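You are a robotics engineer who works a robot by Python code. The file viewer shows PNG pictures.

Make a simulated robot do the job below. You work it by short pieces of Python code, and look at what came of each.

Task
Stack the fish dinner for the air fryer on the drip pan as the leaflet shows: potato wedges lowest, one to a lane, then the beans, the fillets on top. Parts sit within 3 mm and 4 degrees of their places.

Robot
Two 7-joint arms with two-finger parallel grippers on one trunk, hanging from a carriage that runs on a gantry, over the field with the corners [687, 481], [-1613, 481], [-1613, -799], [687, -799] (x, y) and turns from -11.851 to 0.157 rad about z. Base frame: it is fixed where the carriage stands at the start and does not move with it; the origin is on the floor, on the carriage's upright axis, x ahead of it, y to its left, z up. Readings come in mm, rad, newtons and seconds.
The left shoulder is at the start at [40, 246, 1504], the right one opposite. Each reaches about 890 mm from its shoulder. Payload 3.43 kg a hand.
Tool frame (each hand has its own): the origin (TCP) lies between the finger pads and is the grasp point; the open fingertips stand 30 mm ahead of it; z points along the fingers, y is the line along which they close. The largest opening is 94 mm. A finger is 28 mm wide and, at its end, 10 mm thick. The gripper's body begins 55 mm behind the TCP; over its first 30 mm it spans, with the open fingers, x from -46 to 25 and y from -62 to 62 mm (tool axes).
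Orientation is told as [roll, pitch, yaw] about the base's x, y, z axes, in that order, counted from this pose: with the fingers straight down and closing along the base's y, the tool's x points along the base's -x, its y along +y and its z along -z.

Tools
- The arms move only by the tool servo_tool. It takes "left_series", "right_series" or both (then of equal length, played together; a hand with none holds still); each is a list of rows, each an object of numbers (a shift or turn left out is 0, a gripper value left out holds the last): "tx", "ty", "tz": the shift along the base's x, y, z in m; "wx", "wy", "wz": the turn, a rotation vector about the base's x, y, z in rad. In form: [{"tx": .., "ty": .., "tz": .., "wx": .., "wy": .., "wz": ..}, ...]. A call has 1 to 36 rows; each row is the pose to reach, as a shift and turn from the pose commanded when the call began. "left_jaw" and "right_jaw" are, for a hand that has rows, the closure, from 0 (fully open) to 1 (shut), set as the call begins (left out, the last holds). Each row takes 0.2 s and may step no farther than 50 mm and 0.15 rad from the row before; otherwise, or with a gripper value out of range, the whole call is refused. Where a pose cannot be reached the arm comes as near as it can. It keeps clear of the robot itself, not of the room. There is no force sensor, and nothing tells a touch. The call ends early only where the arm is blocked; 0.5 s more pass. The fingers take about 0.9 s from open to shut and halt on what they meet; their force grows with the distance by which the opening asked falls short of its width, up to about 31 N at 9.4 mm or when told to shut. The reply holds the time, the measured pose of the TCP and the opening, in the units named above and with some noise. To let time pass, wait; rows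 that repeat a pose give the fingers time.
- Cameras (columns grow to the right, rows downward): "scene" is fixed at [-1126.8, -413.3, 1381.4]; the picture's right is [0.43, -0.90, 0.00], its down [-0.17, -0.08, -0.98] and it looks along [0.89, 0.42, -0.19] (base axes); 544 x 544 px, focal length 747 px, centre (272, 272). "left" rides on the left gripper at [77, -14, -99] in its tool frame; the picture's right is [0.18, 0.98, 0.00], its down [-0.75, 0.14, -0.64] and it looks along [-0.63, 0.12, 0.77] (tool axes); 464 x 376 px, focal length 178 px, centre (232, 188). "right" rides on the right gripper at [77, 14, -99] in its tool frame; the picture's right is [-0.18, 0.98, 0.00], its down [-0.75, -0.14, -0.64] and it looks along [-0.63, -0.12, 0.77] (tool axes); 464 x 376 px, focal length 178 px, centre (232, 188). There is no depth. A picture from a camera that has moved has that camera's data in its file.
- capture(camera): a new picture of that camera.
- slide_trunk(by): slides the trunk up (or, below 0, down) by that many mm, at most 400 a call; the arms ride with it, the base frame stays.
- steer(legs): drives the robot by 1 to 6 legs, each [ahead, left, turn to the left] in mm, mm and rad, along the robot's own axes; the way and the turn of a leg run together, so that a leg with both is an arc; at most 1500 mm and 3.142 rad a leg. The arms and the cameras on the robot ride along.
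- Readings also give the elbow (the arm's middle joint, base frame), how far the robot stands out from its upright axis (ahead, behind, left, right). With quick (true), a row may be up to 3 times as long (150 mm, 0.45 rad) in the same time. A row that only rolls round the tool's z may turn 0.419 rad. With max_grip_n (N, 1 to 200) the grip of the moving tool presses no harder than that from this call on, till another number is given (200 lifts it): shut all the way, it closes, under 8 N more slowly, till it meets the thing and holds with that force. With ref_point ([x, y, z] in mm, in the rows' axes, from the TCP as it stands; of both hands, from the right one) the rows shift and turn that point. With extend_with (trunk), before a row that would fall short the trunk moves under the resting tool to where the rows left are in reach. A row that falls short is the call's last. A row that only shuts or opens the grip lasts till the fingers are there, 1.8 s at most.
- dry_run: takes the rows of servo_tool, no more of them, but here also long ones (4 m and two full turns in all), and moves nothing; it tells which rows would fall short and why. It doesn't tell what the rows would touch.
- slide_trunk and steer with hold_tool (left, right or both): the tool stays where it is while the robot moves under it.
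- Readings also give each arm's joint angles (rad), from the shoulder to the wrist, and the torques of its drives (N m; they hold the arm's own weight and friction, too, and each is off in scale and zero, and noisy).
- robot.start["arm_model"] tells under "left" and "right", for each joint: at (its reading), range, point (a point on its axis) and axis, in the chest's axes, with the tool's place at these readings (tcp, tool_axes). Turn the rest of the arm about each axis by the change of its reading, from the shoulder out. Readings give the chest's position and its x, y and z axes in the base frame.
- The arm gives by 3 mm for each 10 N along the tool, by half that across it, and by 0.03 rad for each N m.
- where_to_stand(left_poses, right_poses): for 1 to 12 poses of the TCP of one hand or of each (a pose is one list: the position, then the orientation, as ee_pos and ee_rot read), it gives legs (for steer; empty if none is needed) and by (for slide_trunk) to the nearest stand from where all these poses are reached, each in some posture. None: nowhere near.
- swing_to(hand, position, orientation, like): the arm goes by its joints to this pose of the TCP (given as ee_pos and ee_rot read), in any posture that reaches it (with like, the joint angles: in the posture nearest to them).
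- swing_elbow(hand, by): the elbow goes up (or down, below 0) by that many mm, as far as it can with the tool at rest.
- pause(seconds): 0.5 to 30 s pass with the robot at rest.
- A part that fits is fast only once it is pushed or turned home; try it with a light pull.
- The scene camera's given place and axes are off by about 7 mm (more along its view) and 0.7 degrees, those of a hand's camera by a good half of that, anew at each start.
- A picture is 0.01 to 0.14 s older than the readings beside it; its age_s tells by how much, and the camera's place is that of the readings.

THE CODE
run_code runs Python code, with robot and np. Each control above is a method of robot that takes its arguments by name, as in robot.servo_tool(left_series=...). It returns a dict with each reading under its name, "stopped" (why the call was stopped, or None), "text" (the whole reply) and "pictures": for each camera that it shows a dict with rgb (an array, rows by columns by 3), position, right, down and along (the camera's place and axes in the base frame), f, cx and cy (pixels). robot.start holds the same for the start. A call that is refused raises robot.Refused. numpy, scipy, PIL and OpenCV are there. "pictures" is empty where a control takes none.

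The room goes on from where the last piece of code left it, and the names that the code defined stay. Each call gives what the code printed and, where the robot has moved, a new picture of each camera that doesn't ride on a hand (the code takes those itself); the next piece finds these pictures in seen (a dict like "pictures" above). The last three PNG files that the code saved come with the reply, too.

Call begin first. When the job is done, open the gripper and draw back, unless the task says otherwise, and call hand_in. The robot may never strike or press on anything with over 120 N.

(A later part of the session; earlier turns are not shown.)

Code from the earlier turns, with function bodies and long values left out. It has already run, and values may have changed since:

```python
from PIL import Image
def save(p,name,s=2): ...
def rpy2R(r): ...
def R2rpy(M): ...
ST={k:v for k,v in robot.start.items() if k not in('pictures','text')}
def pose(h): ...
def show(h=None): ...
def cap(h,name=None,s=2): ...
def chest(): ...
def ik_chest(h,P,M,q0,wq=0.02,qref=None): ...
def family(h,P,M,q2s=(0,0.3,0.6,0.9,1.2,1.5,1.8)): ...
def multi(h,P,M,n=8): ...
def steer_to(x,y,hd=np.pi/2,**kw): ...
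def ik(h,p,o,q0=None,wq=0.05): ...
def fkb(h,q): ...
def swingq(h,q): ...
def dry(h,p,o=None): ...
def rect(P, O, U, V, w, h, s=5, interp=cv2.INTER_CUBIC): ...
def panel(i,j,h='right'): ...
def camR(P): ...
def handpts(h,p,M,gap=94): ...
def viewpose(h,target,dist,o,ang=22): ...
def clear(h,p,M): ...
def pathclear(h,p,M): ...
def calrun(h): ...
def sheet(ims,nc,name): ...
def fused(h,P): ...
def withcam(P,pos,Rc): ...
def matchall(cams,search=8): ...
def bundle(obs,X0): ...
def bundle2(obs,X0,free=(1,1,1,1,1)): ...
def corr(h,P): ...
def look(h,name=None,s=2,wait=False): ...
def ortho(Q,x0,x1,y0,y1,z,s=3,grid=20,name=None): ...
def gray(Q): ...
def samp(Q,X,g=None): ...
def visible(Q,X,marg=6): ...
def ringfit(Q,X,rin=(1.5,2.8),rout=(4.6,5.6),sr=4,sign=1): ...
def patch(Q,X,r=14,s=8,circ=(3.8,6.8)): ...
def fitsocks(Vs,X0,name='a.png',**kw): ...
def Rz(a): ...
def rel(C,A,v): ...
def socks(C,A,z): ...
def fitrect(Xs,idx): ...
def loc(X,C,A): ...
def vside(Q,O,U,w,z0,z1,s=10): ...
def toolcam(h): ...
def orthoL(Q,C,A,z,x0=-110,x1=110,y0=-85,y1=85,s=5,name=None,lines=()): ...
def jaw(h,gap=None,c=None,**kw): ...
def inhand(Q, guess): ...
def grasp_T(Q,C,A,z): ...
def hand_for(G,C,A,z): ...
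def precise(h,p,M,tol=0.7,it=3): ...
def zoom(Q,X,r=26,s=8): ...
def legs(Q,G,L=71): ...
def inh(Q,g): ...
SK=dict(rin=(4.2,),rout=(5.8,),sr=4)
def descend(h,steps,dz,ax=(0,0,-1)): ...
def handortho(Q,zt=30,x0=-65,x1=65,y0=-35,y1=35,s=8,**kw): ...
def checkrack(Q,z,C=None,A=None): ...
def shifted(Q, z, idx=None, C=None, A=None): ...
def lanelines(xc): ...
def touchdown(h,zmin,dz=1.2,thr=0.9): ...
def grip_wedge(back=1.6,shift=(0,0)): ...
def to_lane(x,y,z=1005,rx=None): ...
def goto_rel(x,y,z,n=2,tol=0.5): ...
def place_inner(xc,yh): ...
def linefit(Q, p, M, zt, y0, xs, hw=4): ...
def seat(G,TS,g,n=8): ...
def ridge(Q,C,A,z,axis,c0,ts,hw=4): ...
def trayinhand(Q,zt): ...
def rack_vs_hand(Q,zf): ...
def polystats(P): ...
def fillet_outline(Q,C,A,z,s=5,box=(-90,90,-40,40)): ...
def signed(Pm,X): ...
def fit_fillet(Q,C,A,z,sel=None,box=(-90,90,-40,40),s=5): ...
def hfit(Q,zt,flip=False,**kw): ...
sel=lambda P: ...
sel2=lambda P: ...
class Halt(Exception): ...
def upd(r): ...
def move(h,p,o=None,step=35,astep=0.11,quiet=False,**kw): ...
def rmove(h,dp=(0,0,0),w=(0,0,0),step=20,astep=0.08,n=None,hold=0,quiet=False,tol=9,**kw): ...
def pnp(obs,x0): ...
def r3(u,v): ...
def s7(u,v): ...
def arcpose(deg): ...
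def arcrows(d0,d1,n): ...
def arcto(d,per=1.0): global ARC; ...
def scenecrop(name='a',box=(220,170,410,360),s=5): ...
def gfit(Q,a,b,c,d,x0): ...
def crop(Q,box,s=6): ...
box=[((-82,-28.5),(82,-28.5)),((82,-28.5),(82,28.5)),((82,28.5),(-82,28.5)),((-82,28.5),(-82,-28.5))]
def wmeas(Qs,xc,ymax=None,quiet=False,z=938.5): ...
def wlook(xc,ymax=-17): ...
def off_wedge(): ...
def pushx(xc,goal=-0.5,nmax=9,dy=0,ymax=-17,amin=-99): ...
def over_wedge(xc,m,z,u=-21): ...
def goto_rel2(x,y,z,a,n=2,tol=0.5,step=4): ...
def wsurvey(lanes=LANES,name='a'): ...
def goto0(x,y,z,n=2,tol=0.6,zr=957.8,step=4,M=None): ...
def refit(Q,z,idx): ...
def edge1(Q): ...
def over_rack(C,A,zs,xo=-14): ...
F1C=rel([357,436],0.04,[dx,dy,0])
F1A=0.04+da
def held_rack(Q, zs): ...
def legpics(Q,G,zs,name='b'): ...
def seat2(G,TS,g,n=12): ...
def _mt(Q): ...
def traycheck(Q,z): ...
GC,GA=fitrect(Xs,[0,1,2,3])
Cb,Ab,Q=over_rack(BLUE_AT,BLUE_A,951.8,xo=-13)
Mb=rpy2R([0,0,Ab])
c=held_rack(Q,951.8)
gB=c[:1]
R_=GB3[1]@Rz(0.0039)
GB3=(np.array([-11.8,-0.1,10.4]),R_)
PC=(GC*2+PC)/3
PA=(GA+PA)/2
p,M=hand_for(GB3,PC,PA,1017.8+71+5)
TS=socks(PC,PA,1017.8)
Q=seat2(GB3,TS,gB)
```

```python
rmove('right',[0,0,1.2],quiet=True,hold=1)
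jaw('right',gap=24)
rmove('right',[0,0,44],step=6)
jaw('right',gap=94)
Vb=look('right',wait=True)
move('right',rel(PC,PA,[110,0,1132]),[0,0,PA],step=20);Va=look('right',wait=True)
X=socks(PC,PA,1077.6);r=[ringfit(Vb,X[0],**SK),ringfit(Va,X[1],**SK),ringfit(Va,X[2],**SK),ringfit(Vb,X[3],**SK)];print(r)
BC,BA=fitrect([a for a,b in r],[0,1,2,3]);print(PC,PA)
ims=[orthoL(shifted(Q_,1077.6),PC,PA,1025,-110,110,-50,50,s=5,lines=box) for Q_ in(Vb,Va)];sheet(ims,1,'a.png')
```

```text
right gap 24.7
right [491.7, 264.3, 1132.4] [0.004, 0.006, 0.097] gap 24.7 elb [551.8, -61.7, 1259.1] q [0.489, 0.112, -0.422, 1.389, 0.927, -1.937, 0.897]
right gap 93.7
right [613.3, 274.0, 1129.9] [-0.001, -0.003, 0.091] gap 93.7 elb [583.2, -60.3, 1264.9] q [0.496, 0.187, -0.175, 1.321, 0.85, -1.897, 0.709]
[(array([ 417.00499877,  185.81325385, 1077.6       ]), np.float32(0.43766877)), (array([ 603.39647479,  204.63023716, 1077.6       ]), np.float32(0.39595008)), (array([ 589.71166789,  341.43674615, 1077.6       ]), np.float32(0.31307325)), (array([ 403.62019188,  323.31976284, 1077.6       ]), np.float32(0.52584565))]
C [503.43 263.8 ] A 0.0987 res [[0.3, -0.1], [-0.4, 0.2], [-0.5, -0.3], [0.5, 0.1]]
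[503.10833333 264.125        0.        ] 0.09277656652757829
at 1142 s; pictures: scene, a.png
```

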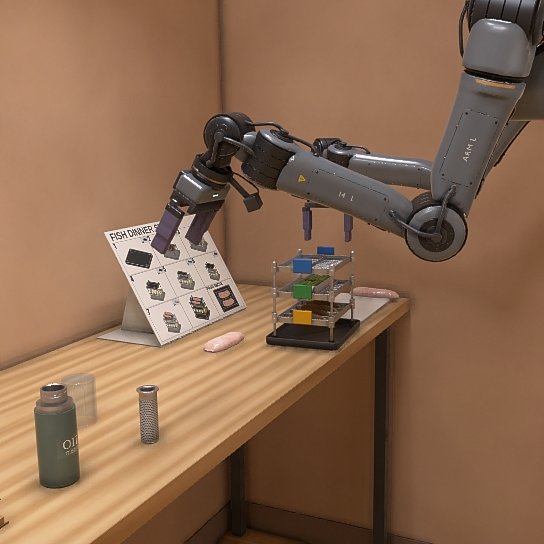

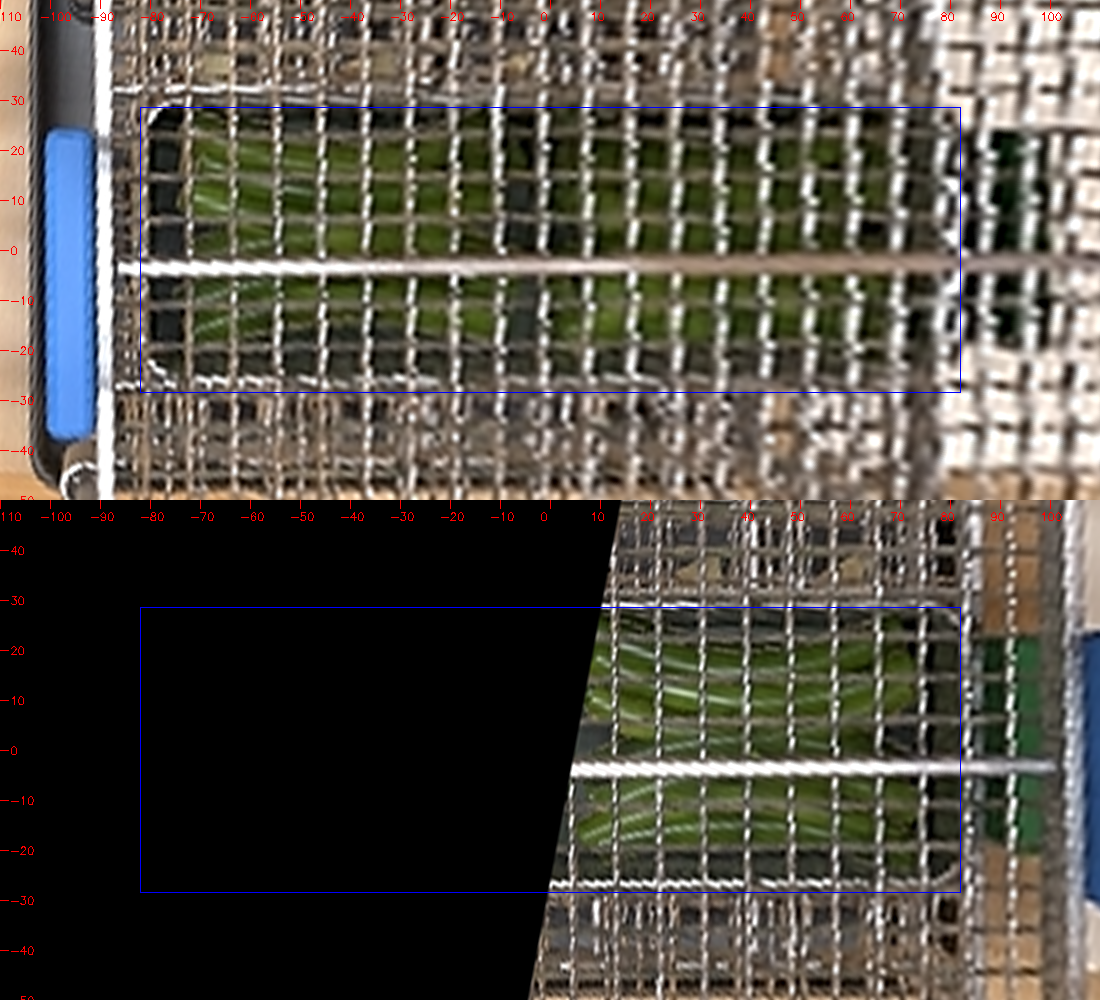

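```python
PC=BC.copy();PA=0.0975
move('right',rel(PC,PA,[0,0,1132]),[0,0,PA],step=20,quiet=True)
jaw('right',gap=66)
steer_to(120,-100);show()
move('right',[F1C[0],F1C[1],1120],[0,0,F1A],step=15)
move('right',[F1C[0],F1C[1],965],[0,0,F1A],step=15)
Q=look('right','a',wait=True)
dx,dy,da,im=hfit(Q,Q['hand'][0][2]-888.8,box=(-95,95,-32,32));Image.fromarray(im).save('b.png')
```

```text
right gap 66.0
robot [116.9, -99.0, 1.571] [117.2, -97.7, 1544.0]
left [-215.7, 459.4, 1210.7] [0.001, -0.549, 1.574] gap 94.2 elb [-100.8, 48.1, 1221.3] q [0.239, -0.11, 0.347, 1.888, -0.218, -1.56, -0.143]
right [334.8, 451.6, 1133.7] [-0.005, 0.004, 0.118] gap 66.0 elb [392.6, 126.4, 1257.8] q [0.485, 0.126, -0.4, 1.396, 0.892, -1.948, 0.908]
right [357.1, 431.9, 1118.0] [0.001, -0.004, -0.018] gap 66.0 elb [407.4, 105.0, 1250.4] q [0.419, 0.171, -0.394, 1.456, 0.953, -1.941, 0.976]
right [355.3, 433.8, 966.4] [-0.005, 0.006, -0.016] gap 66.0 elb [317.8, 107.1, 1247.8] q [0.405, -0.138, 0.056, 1.007, 0.749, -1.358, 0.855]
dx,dy,deg,grow [ 1.58 -1.83 -0.15  1.94] med 0.31
at 1153 s; pictures: scene, a.png, b.png
```

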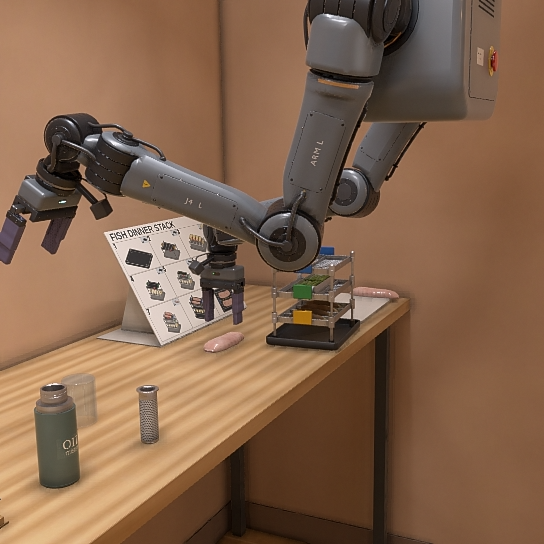

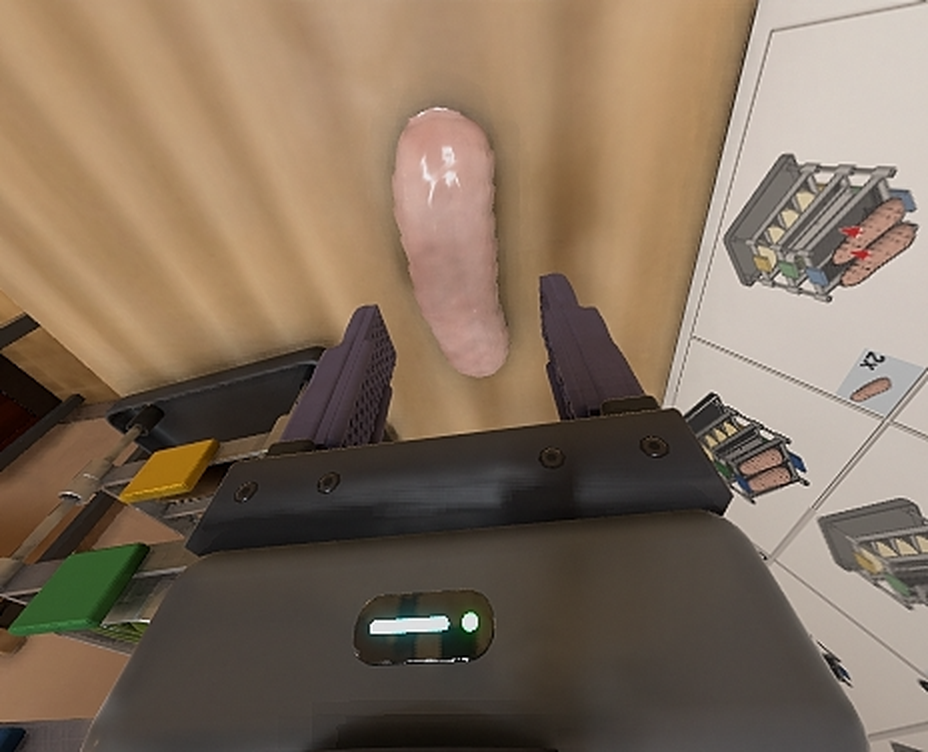

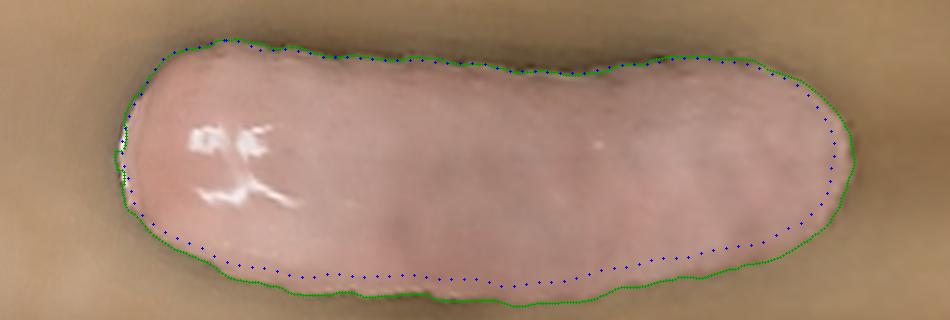

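```python
rmove('right',Rz(F1A)@[1.0,-3.8,0]+[0,0,-52],[0,0,-0.02],step=7)
Q=touchdown('right',909,dz=1.2)
rmove('right',[0,0,2.2],quiet=True,hold=1)
jaw('right',c=1,max_grip_n=10);upd(robot.pause(seconds=0.7));print(ST['right_finger_gap'])
Q=look('right');ZF=Q['hand'][0][2]-888.8;print(Q['hand'][0],ZF)
selh=lambda P:(P[:,0]<-22)|((P[:,0]>25)&(P[:,0]<50))
r0=hfit(Q,ZF,sel=selh,box=(-95,60,-32,32))
rmove('right',[0,0,12],step=2,quiet=True);Q=look('right','a',wait=True);print(ST['right_finger_gap'])
r1=hfit(Q,ZF,sel=selh,box=(-95,60,-32,32));sheet([r0[3],r1[3]],1,'b.png')
```

```text
right [355.1, 429.1, 914.2] [0.001, 0.008, -0.034] gap 66.0 elb [313.5, 113.1, 1254.8] q [0.445, -0.168, 0.201, 0.82, 0.613, -1.166, 0.92]
913.9 [354.9 430.2 913.6] [-0.49 -0.52]
912.7 [355.9 430.5 913.5] [-0.69 -0.59]
911.5 [355.8 429.1 911.8] [-0.91 -0.39]
910.3 [354.9 430.1 910.6] [-0.66 -0.1 ]
909.1 [355.9 430.5 910.8] [1.   1.12]
right gap 50.2
50.2
[355.4952947  430.20515572 910.83927327] 22.03927327303063
dx,dy,deg,grow [0.94 1.24 0.02 1.57] med 0.32
50.2
dx,dy,deg,grow [0.88 1.61 0.41 1.71] med 0.33
at 1163 s; pictures: scene, a.png, b.png
```

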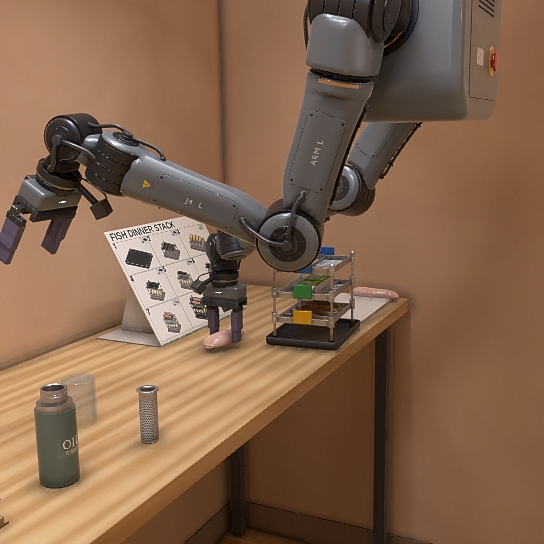

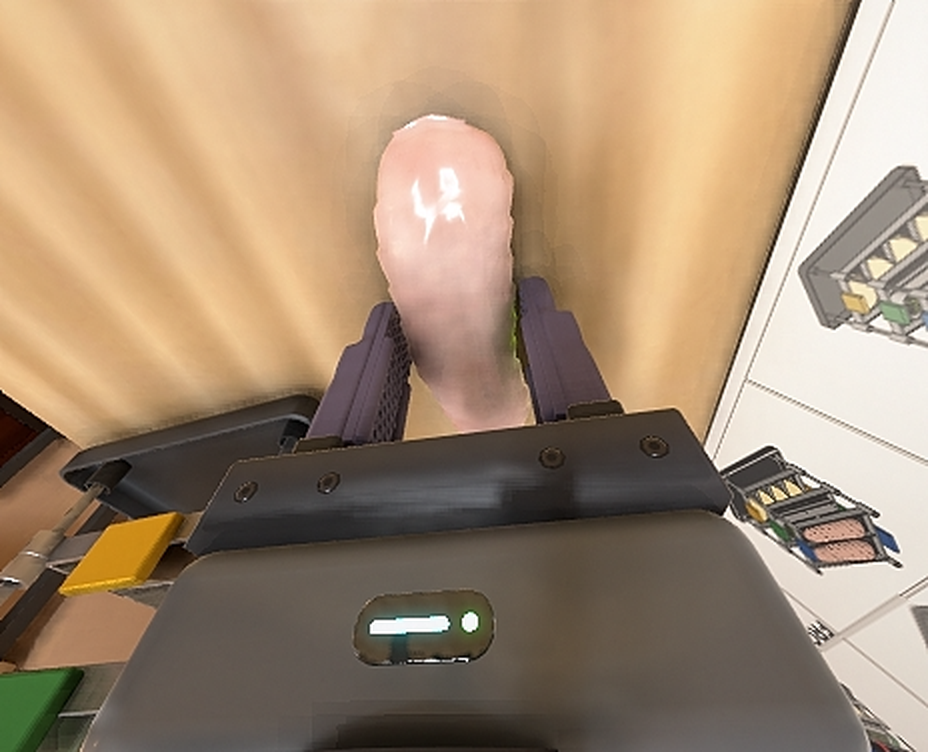

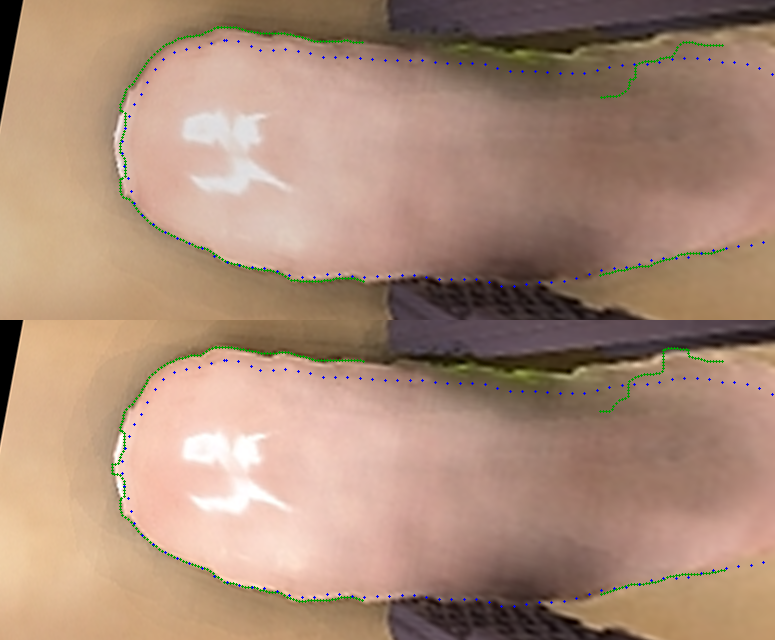

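```python
for dz in (70,70,35,25):
    rmove('right',[0,0,dz],step=12)
Q=look('right',wait=True);print(ST['right_finger_gap']);r1=hfit(Q,ZF,sel=selh,box=(-95,60,-32,32))
```

```text
right [355.6, 428.8, 991.0] [0.0, 0.007, -0.033] gap 50.2 elb [326.3, 94.6, 1241.9] q [0.377, -0.108, -0.023, 1.115, 0.853, -1.457, 0.819]
right [356.8, 431.1, 1061.9] [0.001, 0.007, -0.035] gap 50.2 elb [371.1, 96.5, 1241.1] q [0.382, 0.047, -0.265, 1.311, 0.99, -1.747, 0.855]
right [356.0, 431.8, 1097.4] [0.0, 0.008, -0.033] gap 50.2 elb [396.1, 100.7, 1245.7] q [0.405, 0.131, -0.36, 1.4, 1.0, -1.881, 0.918]
right [357.1, 428.5, 1121.2] [0.0, 0.008, -0.033] gap 50.2 elb [414.9, 109.7, 1250.2] q [0.421, 0.187, -0.408, 1.468, 0.991, -1.969, 0.969]
50.2
dx,dy,deg,grow [1.11 1.89 1.02 2.01] med 0.41
at 1169 s; pictures: scene
```

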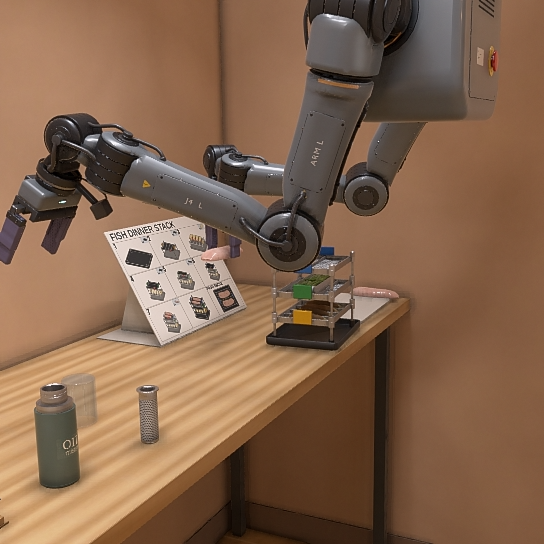

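```python
assert look('right')['hand'][0][2]>1118
steer_to(260,-100)
assert pose('right')[0][2]>1117
steer_to(260,-225);show()
Q=look('right','a',wait=True);checkrack(Q,1077.6);print(ST['right_finger_gap'],loc(Q['hand'][0],PC,PA))
```

```text
robot [256.2, -101.6, 1.572] [258.5, -101.7, 1544.2]
robot [261.2, -223.8, 1.568] [259.1, -224.1, 1544.5]
left [-70.7, 334.3, 1210.0] [0.002, -0.548, 1.57] gap 94.2 elb [40.5, -75.0, 1220.6] q [0.239, -0.11, 0.347, 1.888, -0.218, -1.56, -0.143]
right [501.1, 301.3, 1122.5] [0.0, 0.008, -0.039] gap 50.2 elb [554.9, -22.2, 1251.1] q [0.422, 0.187, -0.408, 1.468, 0.991, -1.969, 0.969]
  socket 0 [-0.6  0.3  0. ] 0.55
50.2 [   1.2   38.1 1122.6]
at 1173 s; pictures: scene, a.png
```

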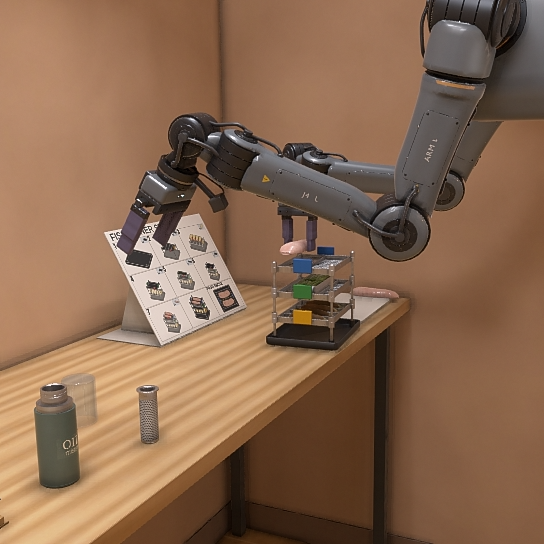

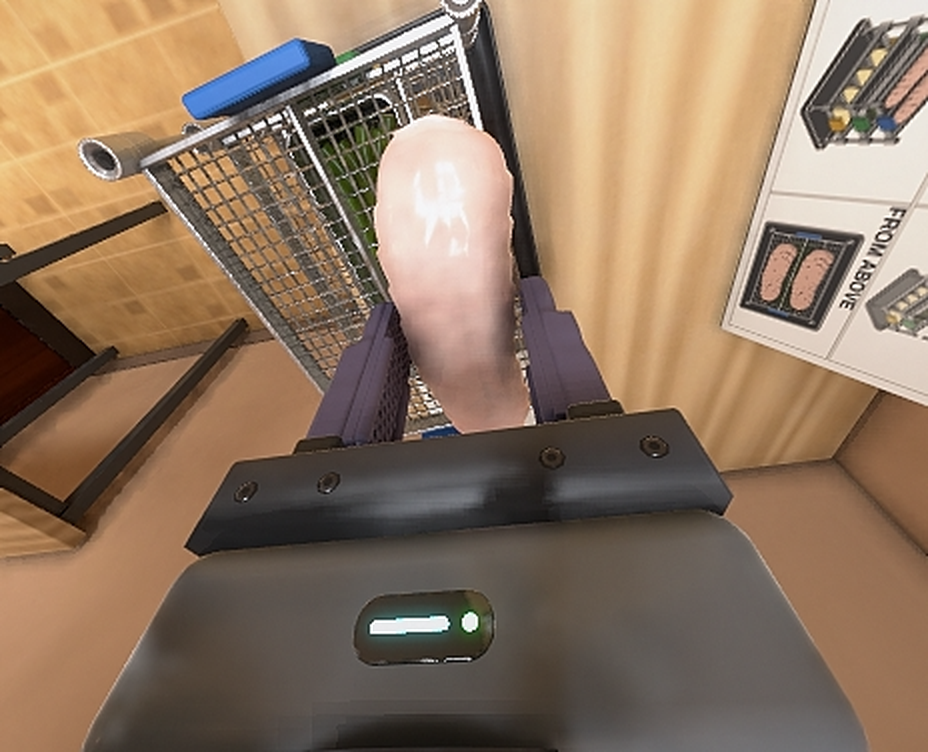

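```python
Mf=rpy2R([0,0.005,PA-0.008])
move('right',rel(PC,PA,[-1,29.7,1118]),Mf,step=4,astep=0.03,quiet=True)
Q=goto0(-1,29.7,1107,zr=1077.6,M=Mf,n=2)
Q=goto0(-1,29.7,1100.2,zr=1077.6,M=Mf,n=3,tol=0.5)
def rackcheck(Q):
    f=[ridge(Q,PC,PA,1068.5,0,y,np.arange(-80,-10,8),hw=2.5) for y in(-64.1,64.1)];g=ridge(Q,PC,PA,1068.5,1,-89.1,np.array([-55,-47,-39,39,47,55]),hw=2.5)
    print('frame',[np.round(a,3).tolist() if a else a for a in f+[g]])
rackcheck(Q)
zf=Q['hand'][0][2]-ZF
r=fit_fillet(Q,rel(PC,PA,[0,31.3,0]),PA,zf,sel=selh,box=(-95,60,-32,32));Image.fromarray(r[3]).save('b.png');save(Q,'a.png')
```

```text
socket 0 [-0.1 -1.   0. ] 0.54
[  -1.5   29.  1106.8] [-0.1 -0.2  0.3] [21.42, -0.34, 2.37, 6.98, -0.16, 0.13, -0.01]
  socket 0 [0.  0.9 0. ] 0.52
[-7.000e-01  2.790e+01  1.099e+03] [ 0.  -0.2 -0.3] [21.63, -0.27, 2.12, 7.17, -0.13, 0.18, 0.02]
frame [[-0.002, -63.39, 0.11], [-0.004, 63.63, 0.09], [-0.002, -89.25, 0.03]]
dx,dy,deg,grow [ 2.3  -1.11  0.46  2.54] med 1.22
at 1181 s; pictures: scene, b.png, a.png
```

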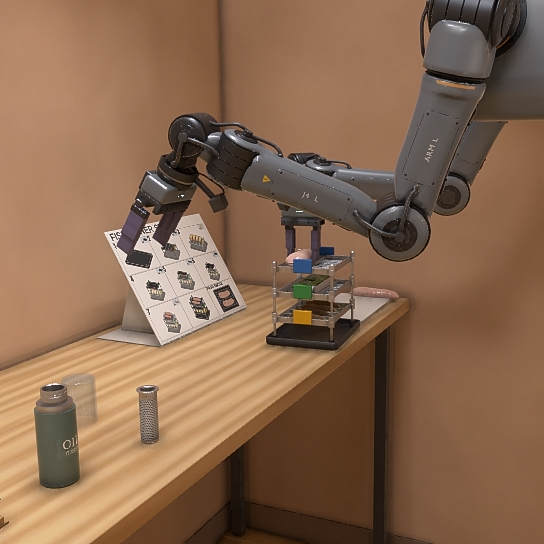

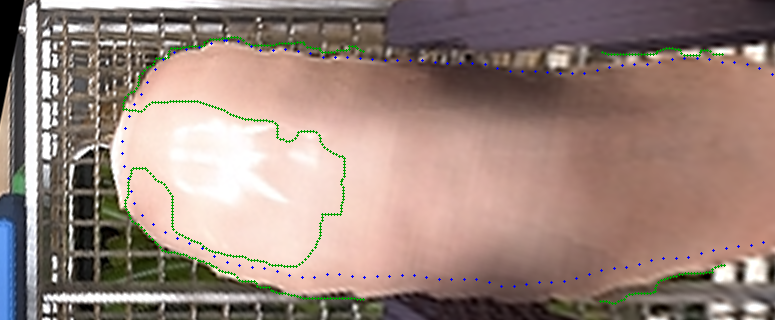

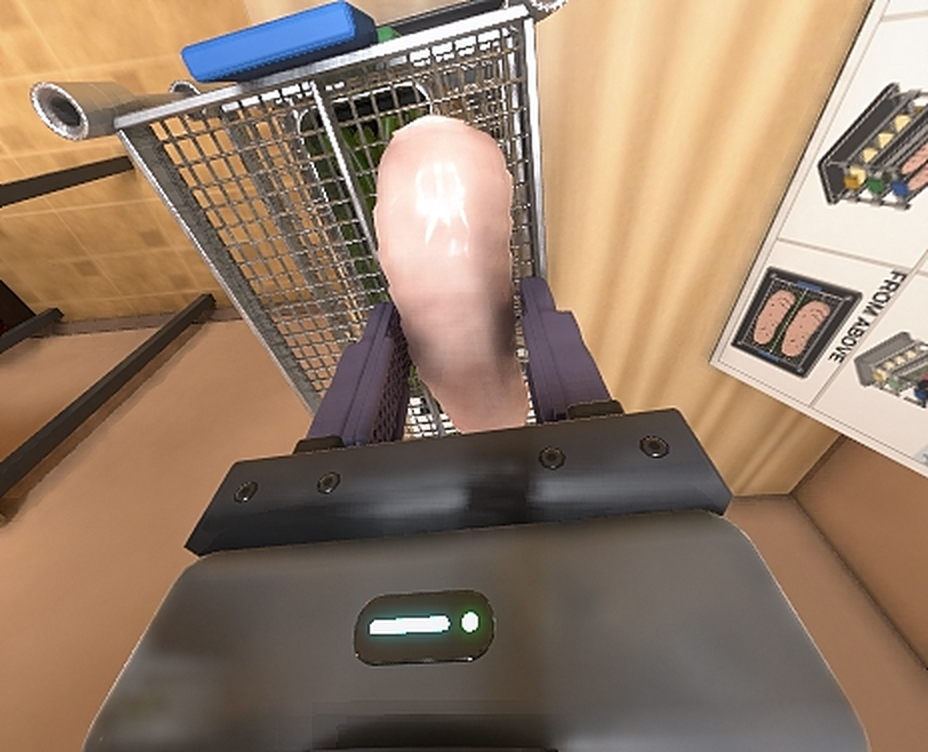

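```python
for i in range(3):
    Q=shifted(look('right',wait=True),1077.6);h=loc(Q['hand'][0],PC,PA);print(h,R2rpy(Q['hand'][1])[2]-PA)
    if abs(h[1]-29.7)<0.6 and abs(h[0]+1)<0.7: break
    rmove('right',Rz(PA)@[-1-h[0],29.7-h[1],0.3*(1099.6-h[2])],quiet=True,hold=1)
jaw('right',gap=55);upd(robot.pause(seconds=0.5))
Q=shifted(look('right'),1077.6);print(loc(Q['hand'][0],PC,PA));save(Q,'a.png')
jaw('right',gap=70)
rmove('right',[0,0,30],step=6)
jaw('right',gap=94)
Q=shifted(look('right',wait=True),1077.6);rackcheck(Q)
r=fit_fillet(Q,rel(PC,PA,[0,31.3,0]),PA,1065.7,box=(-95,95,-36,36));Image.fromarray(r[3]).save('b.png')
```

```text
[-6.0000e-01  2.8100e+01  1.0991e+03] -0.012425042500848957
[-7.0000e-01  3.0400e+01  1.0992e+03] -0.011306114804120942
[  -1.3   29.2 1099.1] -0.011443741189004708
right gap 55.0
[  -1.1   29.5 1099.4]
right gap 69.9
right [498.7, 293.0, 1128.2] [0.008, 0.005, 0.086] gap 69.9 elb [561.2, -31.0, 1244.7] q [0.393, 0.201, -0.412, 1.534, 0.944, -1.983, 0.906]
right gap 94.0
frame [[-0.002, -63.45, 0.06], [0.0, 64.51, 0.06], [-0.001, -89.12, 0.03]]
dx,dy,deg,grow [-0.52  0.08  0.49  2.1 ] med 0.45
at 1192 s; pictures: scene, a.png, b.png
```

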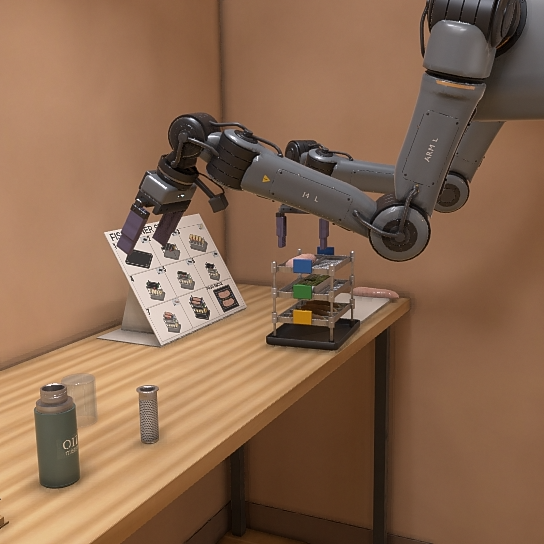

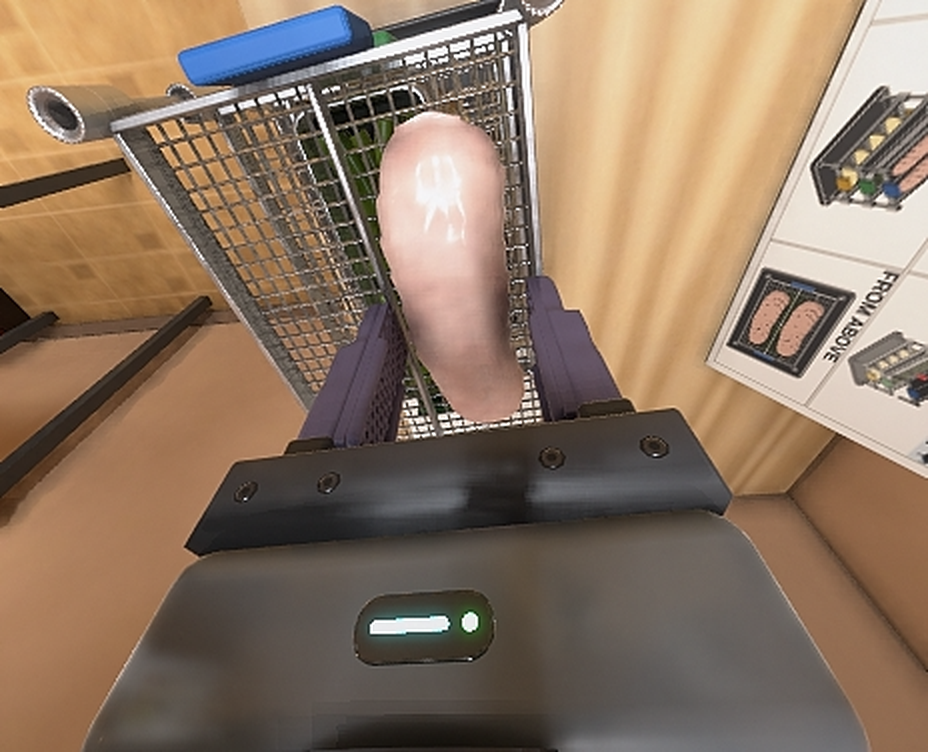

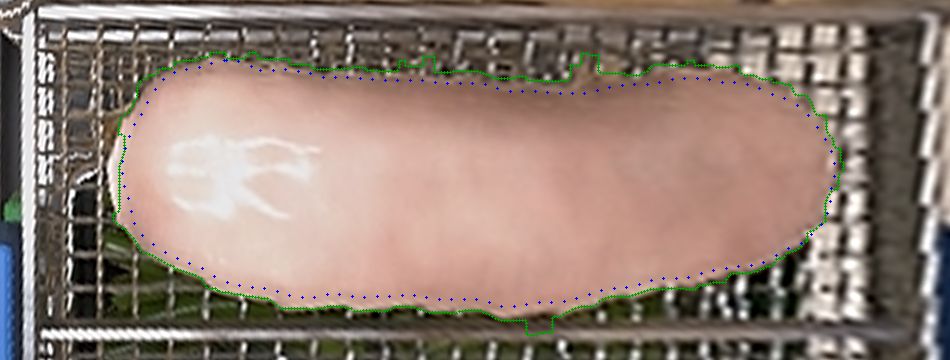

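```python
assert pose('right')[0][2]>1124
steer_to(520,-265);show()
move('right',[780,262,1128],[0,0,0.08],step=12,quiet=True)
move('right',[790,265,1000],[0,0,0.08],step=15)
move('right',[800,268,995],[0,0,np.radians(89)],step=15,astep=0.1)
move('right',[880,268,990],[0,0,np.radians(89)],step=15)
Q=look('right','a',wait=True)
dx,dy,da,im=fit_fillet(Q,[941,260,0],np.radians(-91),898,box=(-95,95,-40,40));Image.fromarray(im).save('b.png')
```

```text
robot [517.1, -263.6, 1.572] [518.1, -265.1, 1544.7]
left [184.1, 292.0, 1209.2] [0.004, -0.547, 1.575] gap 94.2 elb [299.3, -112.8, 1220.8] q [0.239, -0.11, 0.347, 1.888, -0.218, -1.56, -0.143]
right [756.7, 253.1, 1128.7] [0.007, 0.001, 0.088] gap 94.0 elb [819.5, -70.4, 1246.2] q [0.393, 0.202, -0.41, 1.534, 0.942, -1.984, 0.906]
right [790.1, 266.4, 999.3] [-0.002, 0.003, 0.08] gap 94.0 elb [745.3, -68.6, 1243.4] q [0.382, -0.063, 0.003, 1.131, 0.813, -1.491, 0.702]
right [799.5, 268.3, 995.7] [0.001, -0.003, 1.562] gap 94.0 elb [769.8, -90.4, 1228.9] q [0.309, 0.016, 0.059, 1.222, 0.086, -1.529, -0.136]
right [878.8, 268.4, 990.4] [0.002, -0.003, 1.553] gap 94.0 elb [800.1, -81.5, 1240.8] q [0.347, 0.077, 0.218, 1.143, 0.017, -1.496, -0.229]
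dx,dy,deg,grow [0.93 3.36 1.71 3.57] med 2.66
at 1203 s; pictures: scene, a.png, b.png
```

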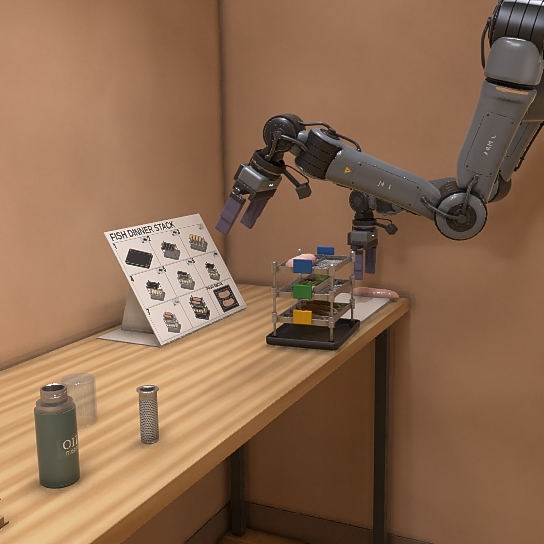

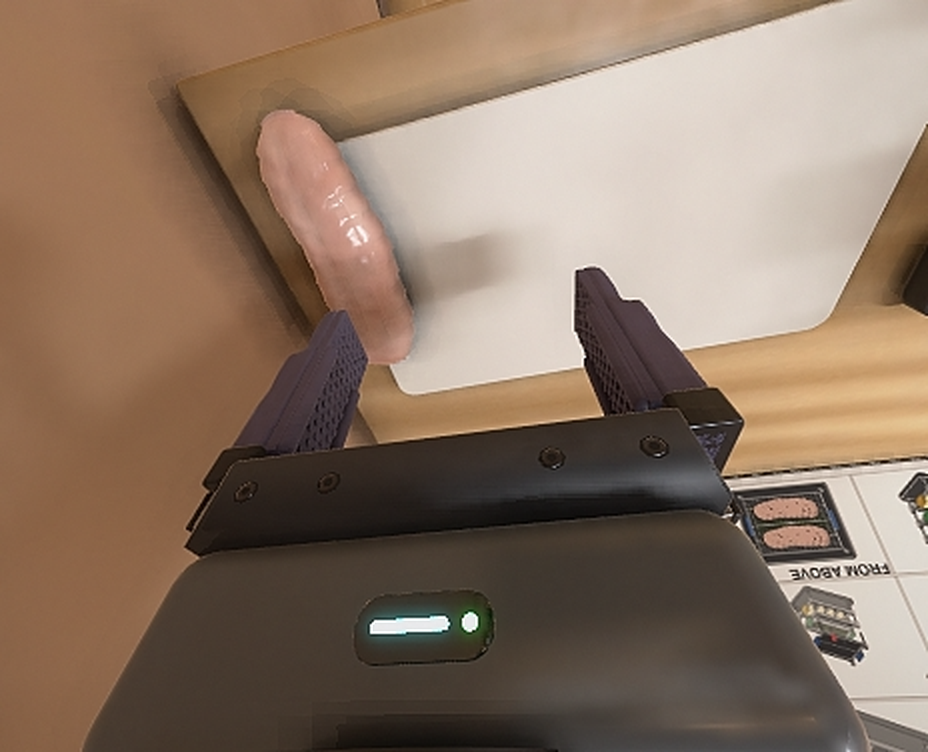

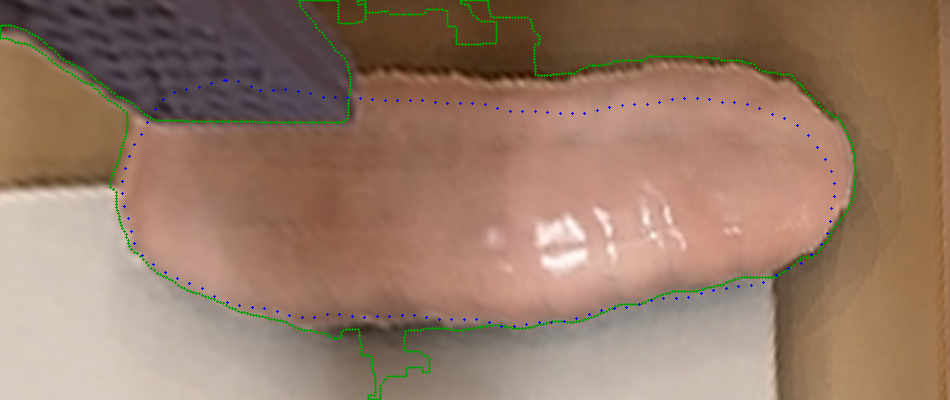

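```python
move('right',[922,262,985],[0,0,np.radians(89)],step=8)
Q=look('right','a',wait=True)
ortho(Q,880,1010,170,360,897,s=5,name='b')
P0=robot.start['pictures']['scene'];P1=cap('scene')
sheet([crop(P_,(300,270,420,320),8) for P_ in(P0,P1)],1,'c.png')
```

```text
right [923.5, 260.2, 985.2] [0.0, -0.001, 1.553] gap 94.0 elb [815.4, -75.8, 1243.0] q [0.36, 0.117, 0.298, 1.096, -0.023, -1.471, -0.278]
at 1205 s; pictures: scene, a.png, b.png, c.png
```

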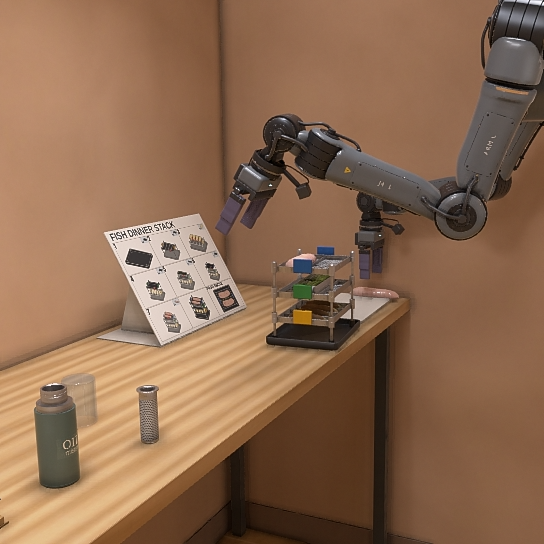

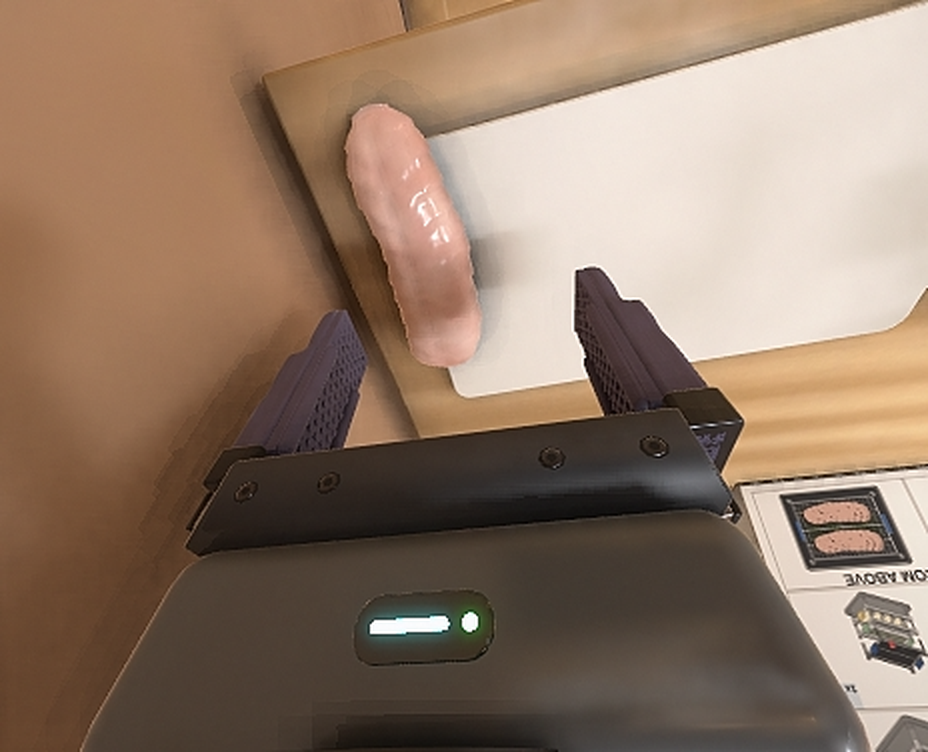

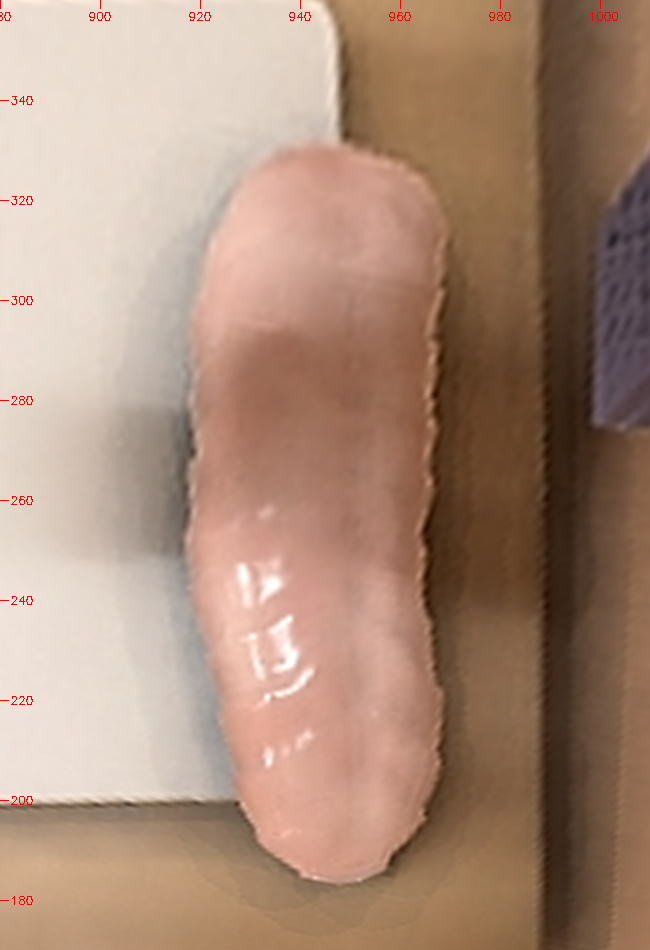

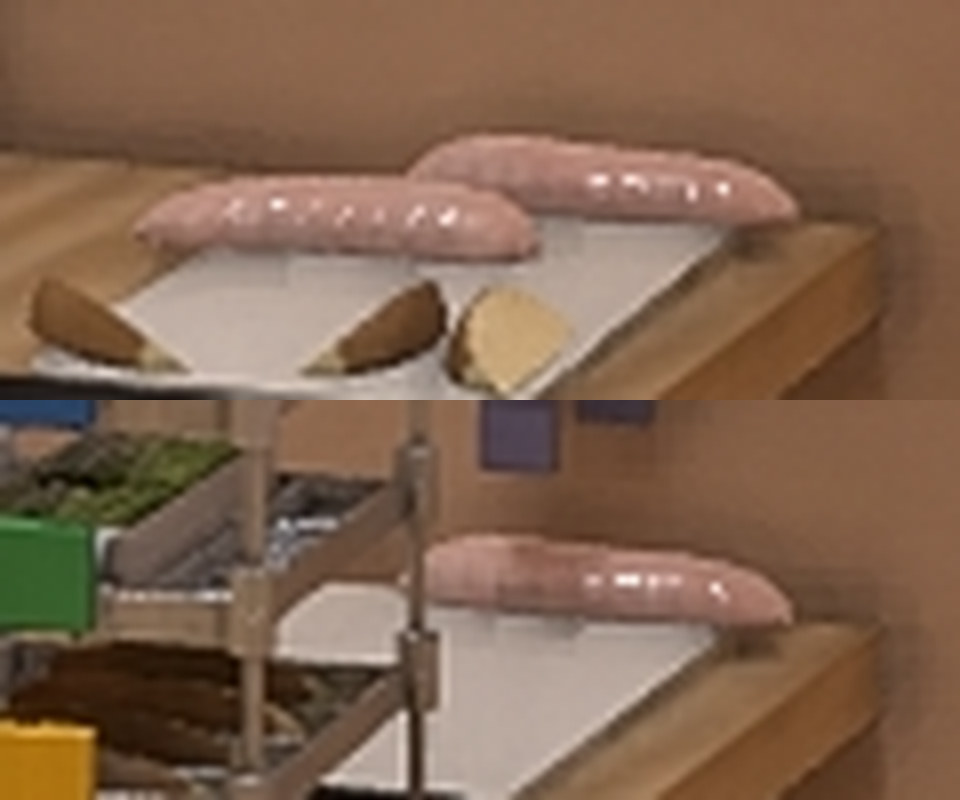

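```python
M89=rpy2R([0,0,np.radians(88.5)])
move('right',[925.5,259,950],M89,step=8,quiet=True)
Q=precise('right',np.array([925.5,259,945]),M89,it=2)
handortho(Q,zt=Q['hand'][0][2]-897,x0=-95,x1=75,y0=-60,y1=55,s=6,name='b',lines=[((-14,-47),(14,-47)),((-14,47),(14,47))])
```

```text
err [ 1.4 -0.5  0.6] [-0.0006  0.0009 -0.0026]
at 1208 s; pictures: scene, b.png
```

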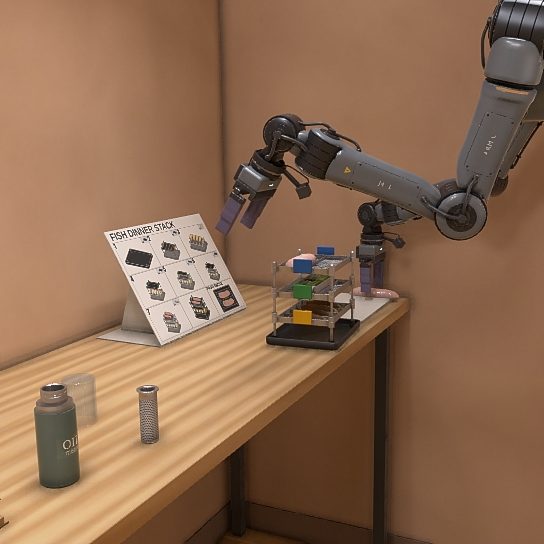

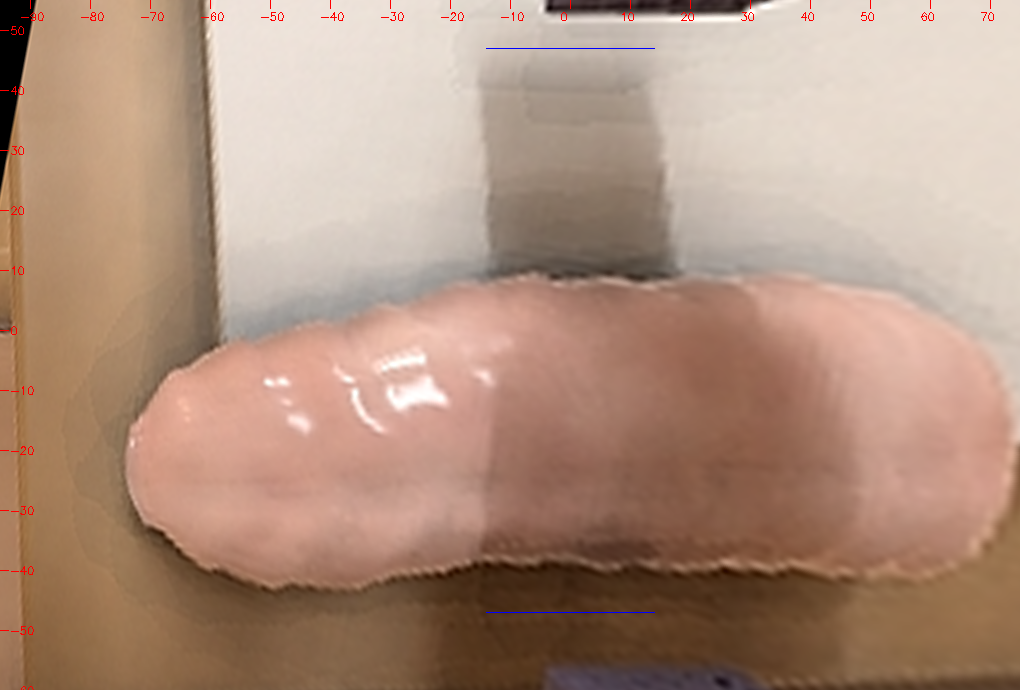

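```python
rmove('right',[0,0,-21],step=5,quiet=True)
Q=touchdown('right',918,dz=1.2)
rmove('right',[0,0,2.4],quiet=True,hold=1)
jaw('right',gap=78,max_grip_n=6);jaw('right',gap=68);jaw('right',gap=58)
jaw('right',c=1,max_grip_n=10);upd(robot.pause(seconds=0.7));print(ST['right_finger_gap'])
Q=look('right');ZF2=Q['hand'][0][2]-898;print(Q['hand'][0],ZF2)
a=handortho(Q,zt=ZF2,x0=-95,x1=65,y0=-40,y1=40,s=6)
rmove('right',[0,0,12],step=2);Q=look('right','a',wait=True);print(ST['right_finger_gap'])
sheet([a,handortho(Q,zt=ZF2,x0=-95,x1=65,y0=-40,y1=40,s=6)],1,'b.png')
```

```text
923.1 [926.1 258.4 923.9] [ 0.79 -0.33]
921.9 [926.1 257.5 922.7] [-0.3   0.15]
920.7 [926.4 258.3 921.4] [ 0.29 -0.54]
919.5 [927.2 258.4 920.2] [-0.17 -0.35]
918.3 [928.2 258.8 919.7] [0.32 0.51]
917.1 [928.5 259.1 919.4] [0.56 0.92]
right gap 79.8
right gap 70.2
right gap 58.5
right gap 49.9
49.9
[928.16536515 258.75136595 920.05149141] 22.05149140623564
right [927.5, 259.2, 932.1] [0.004, 0.002, 1.544] gap 49.9 elb [824.0, -62.9, 1251.8] q [0.417, 0.14, 0.297, 0.853, -0.024, -1.297, -0.274]
49.9
at 1225 s; pictures: scene, a.png, b.png
```

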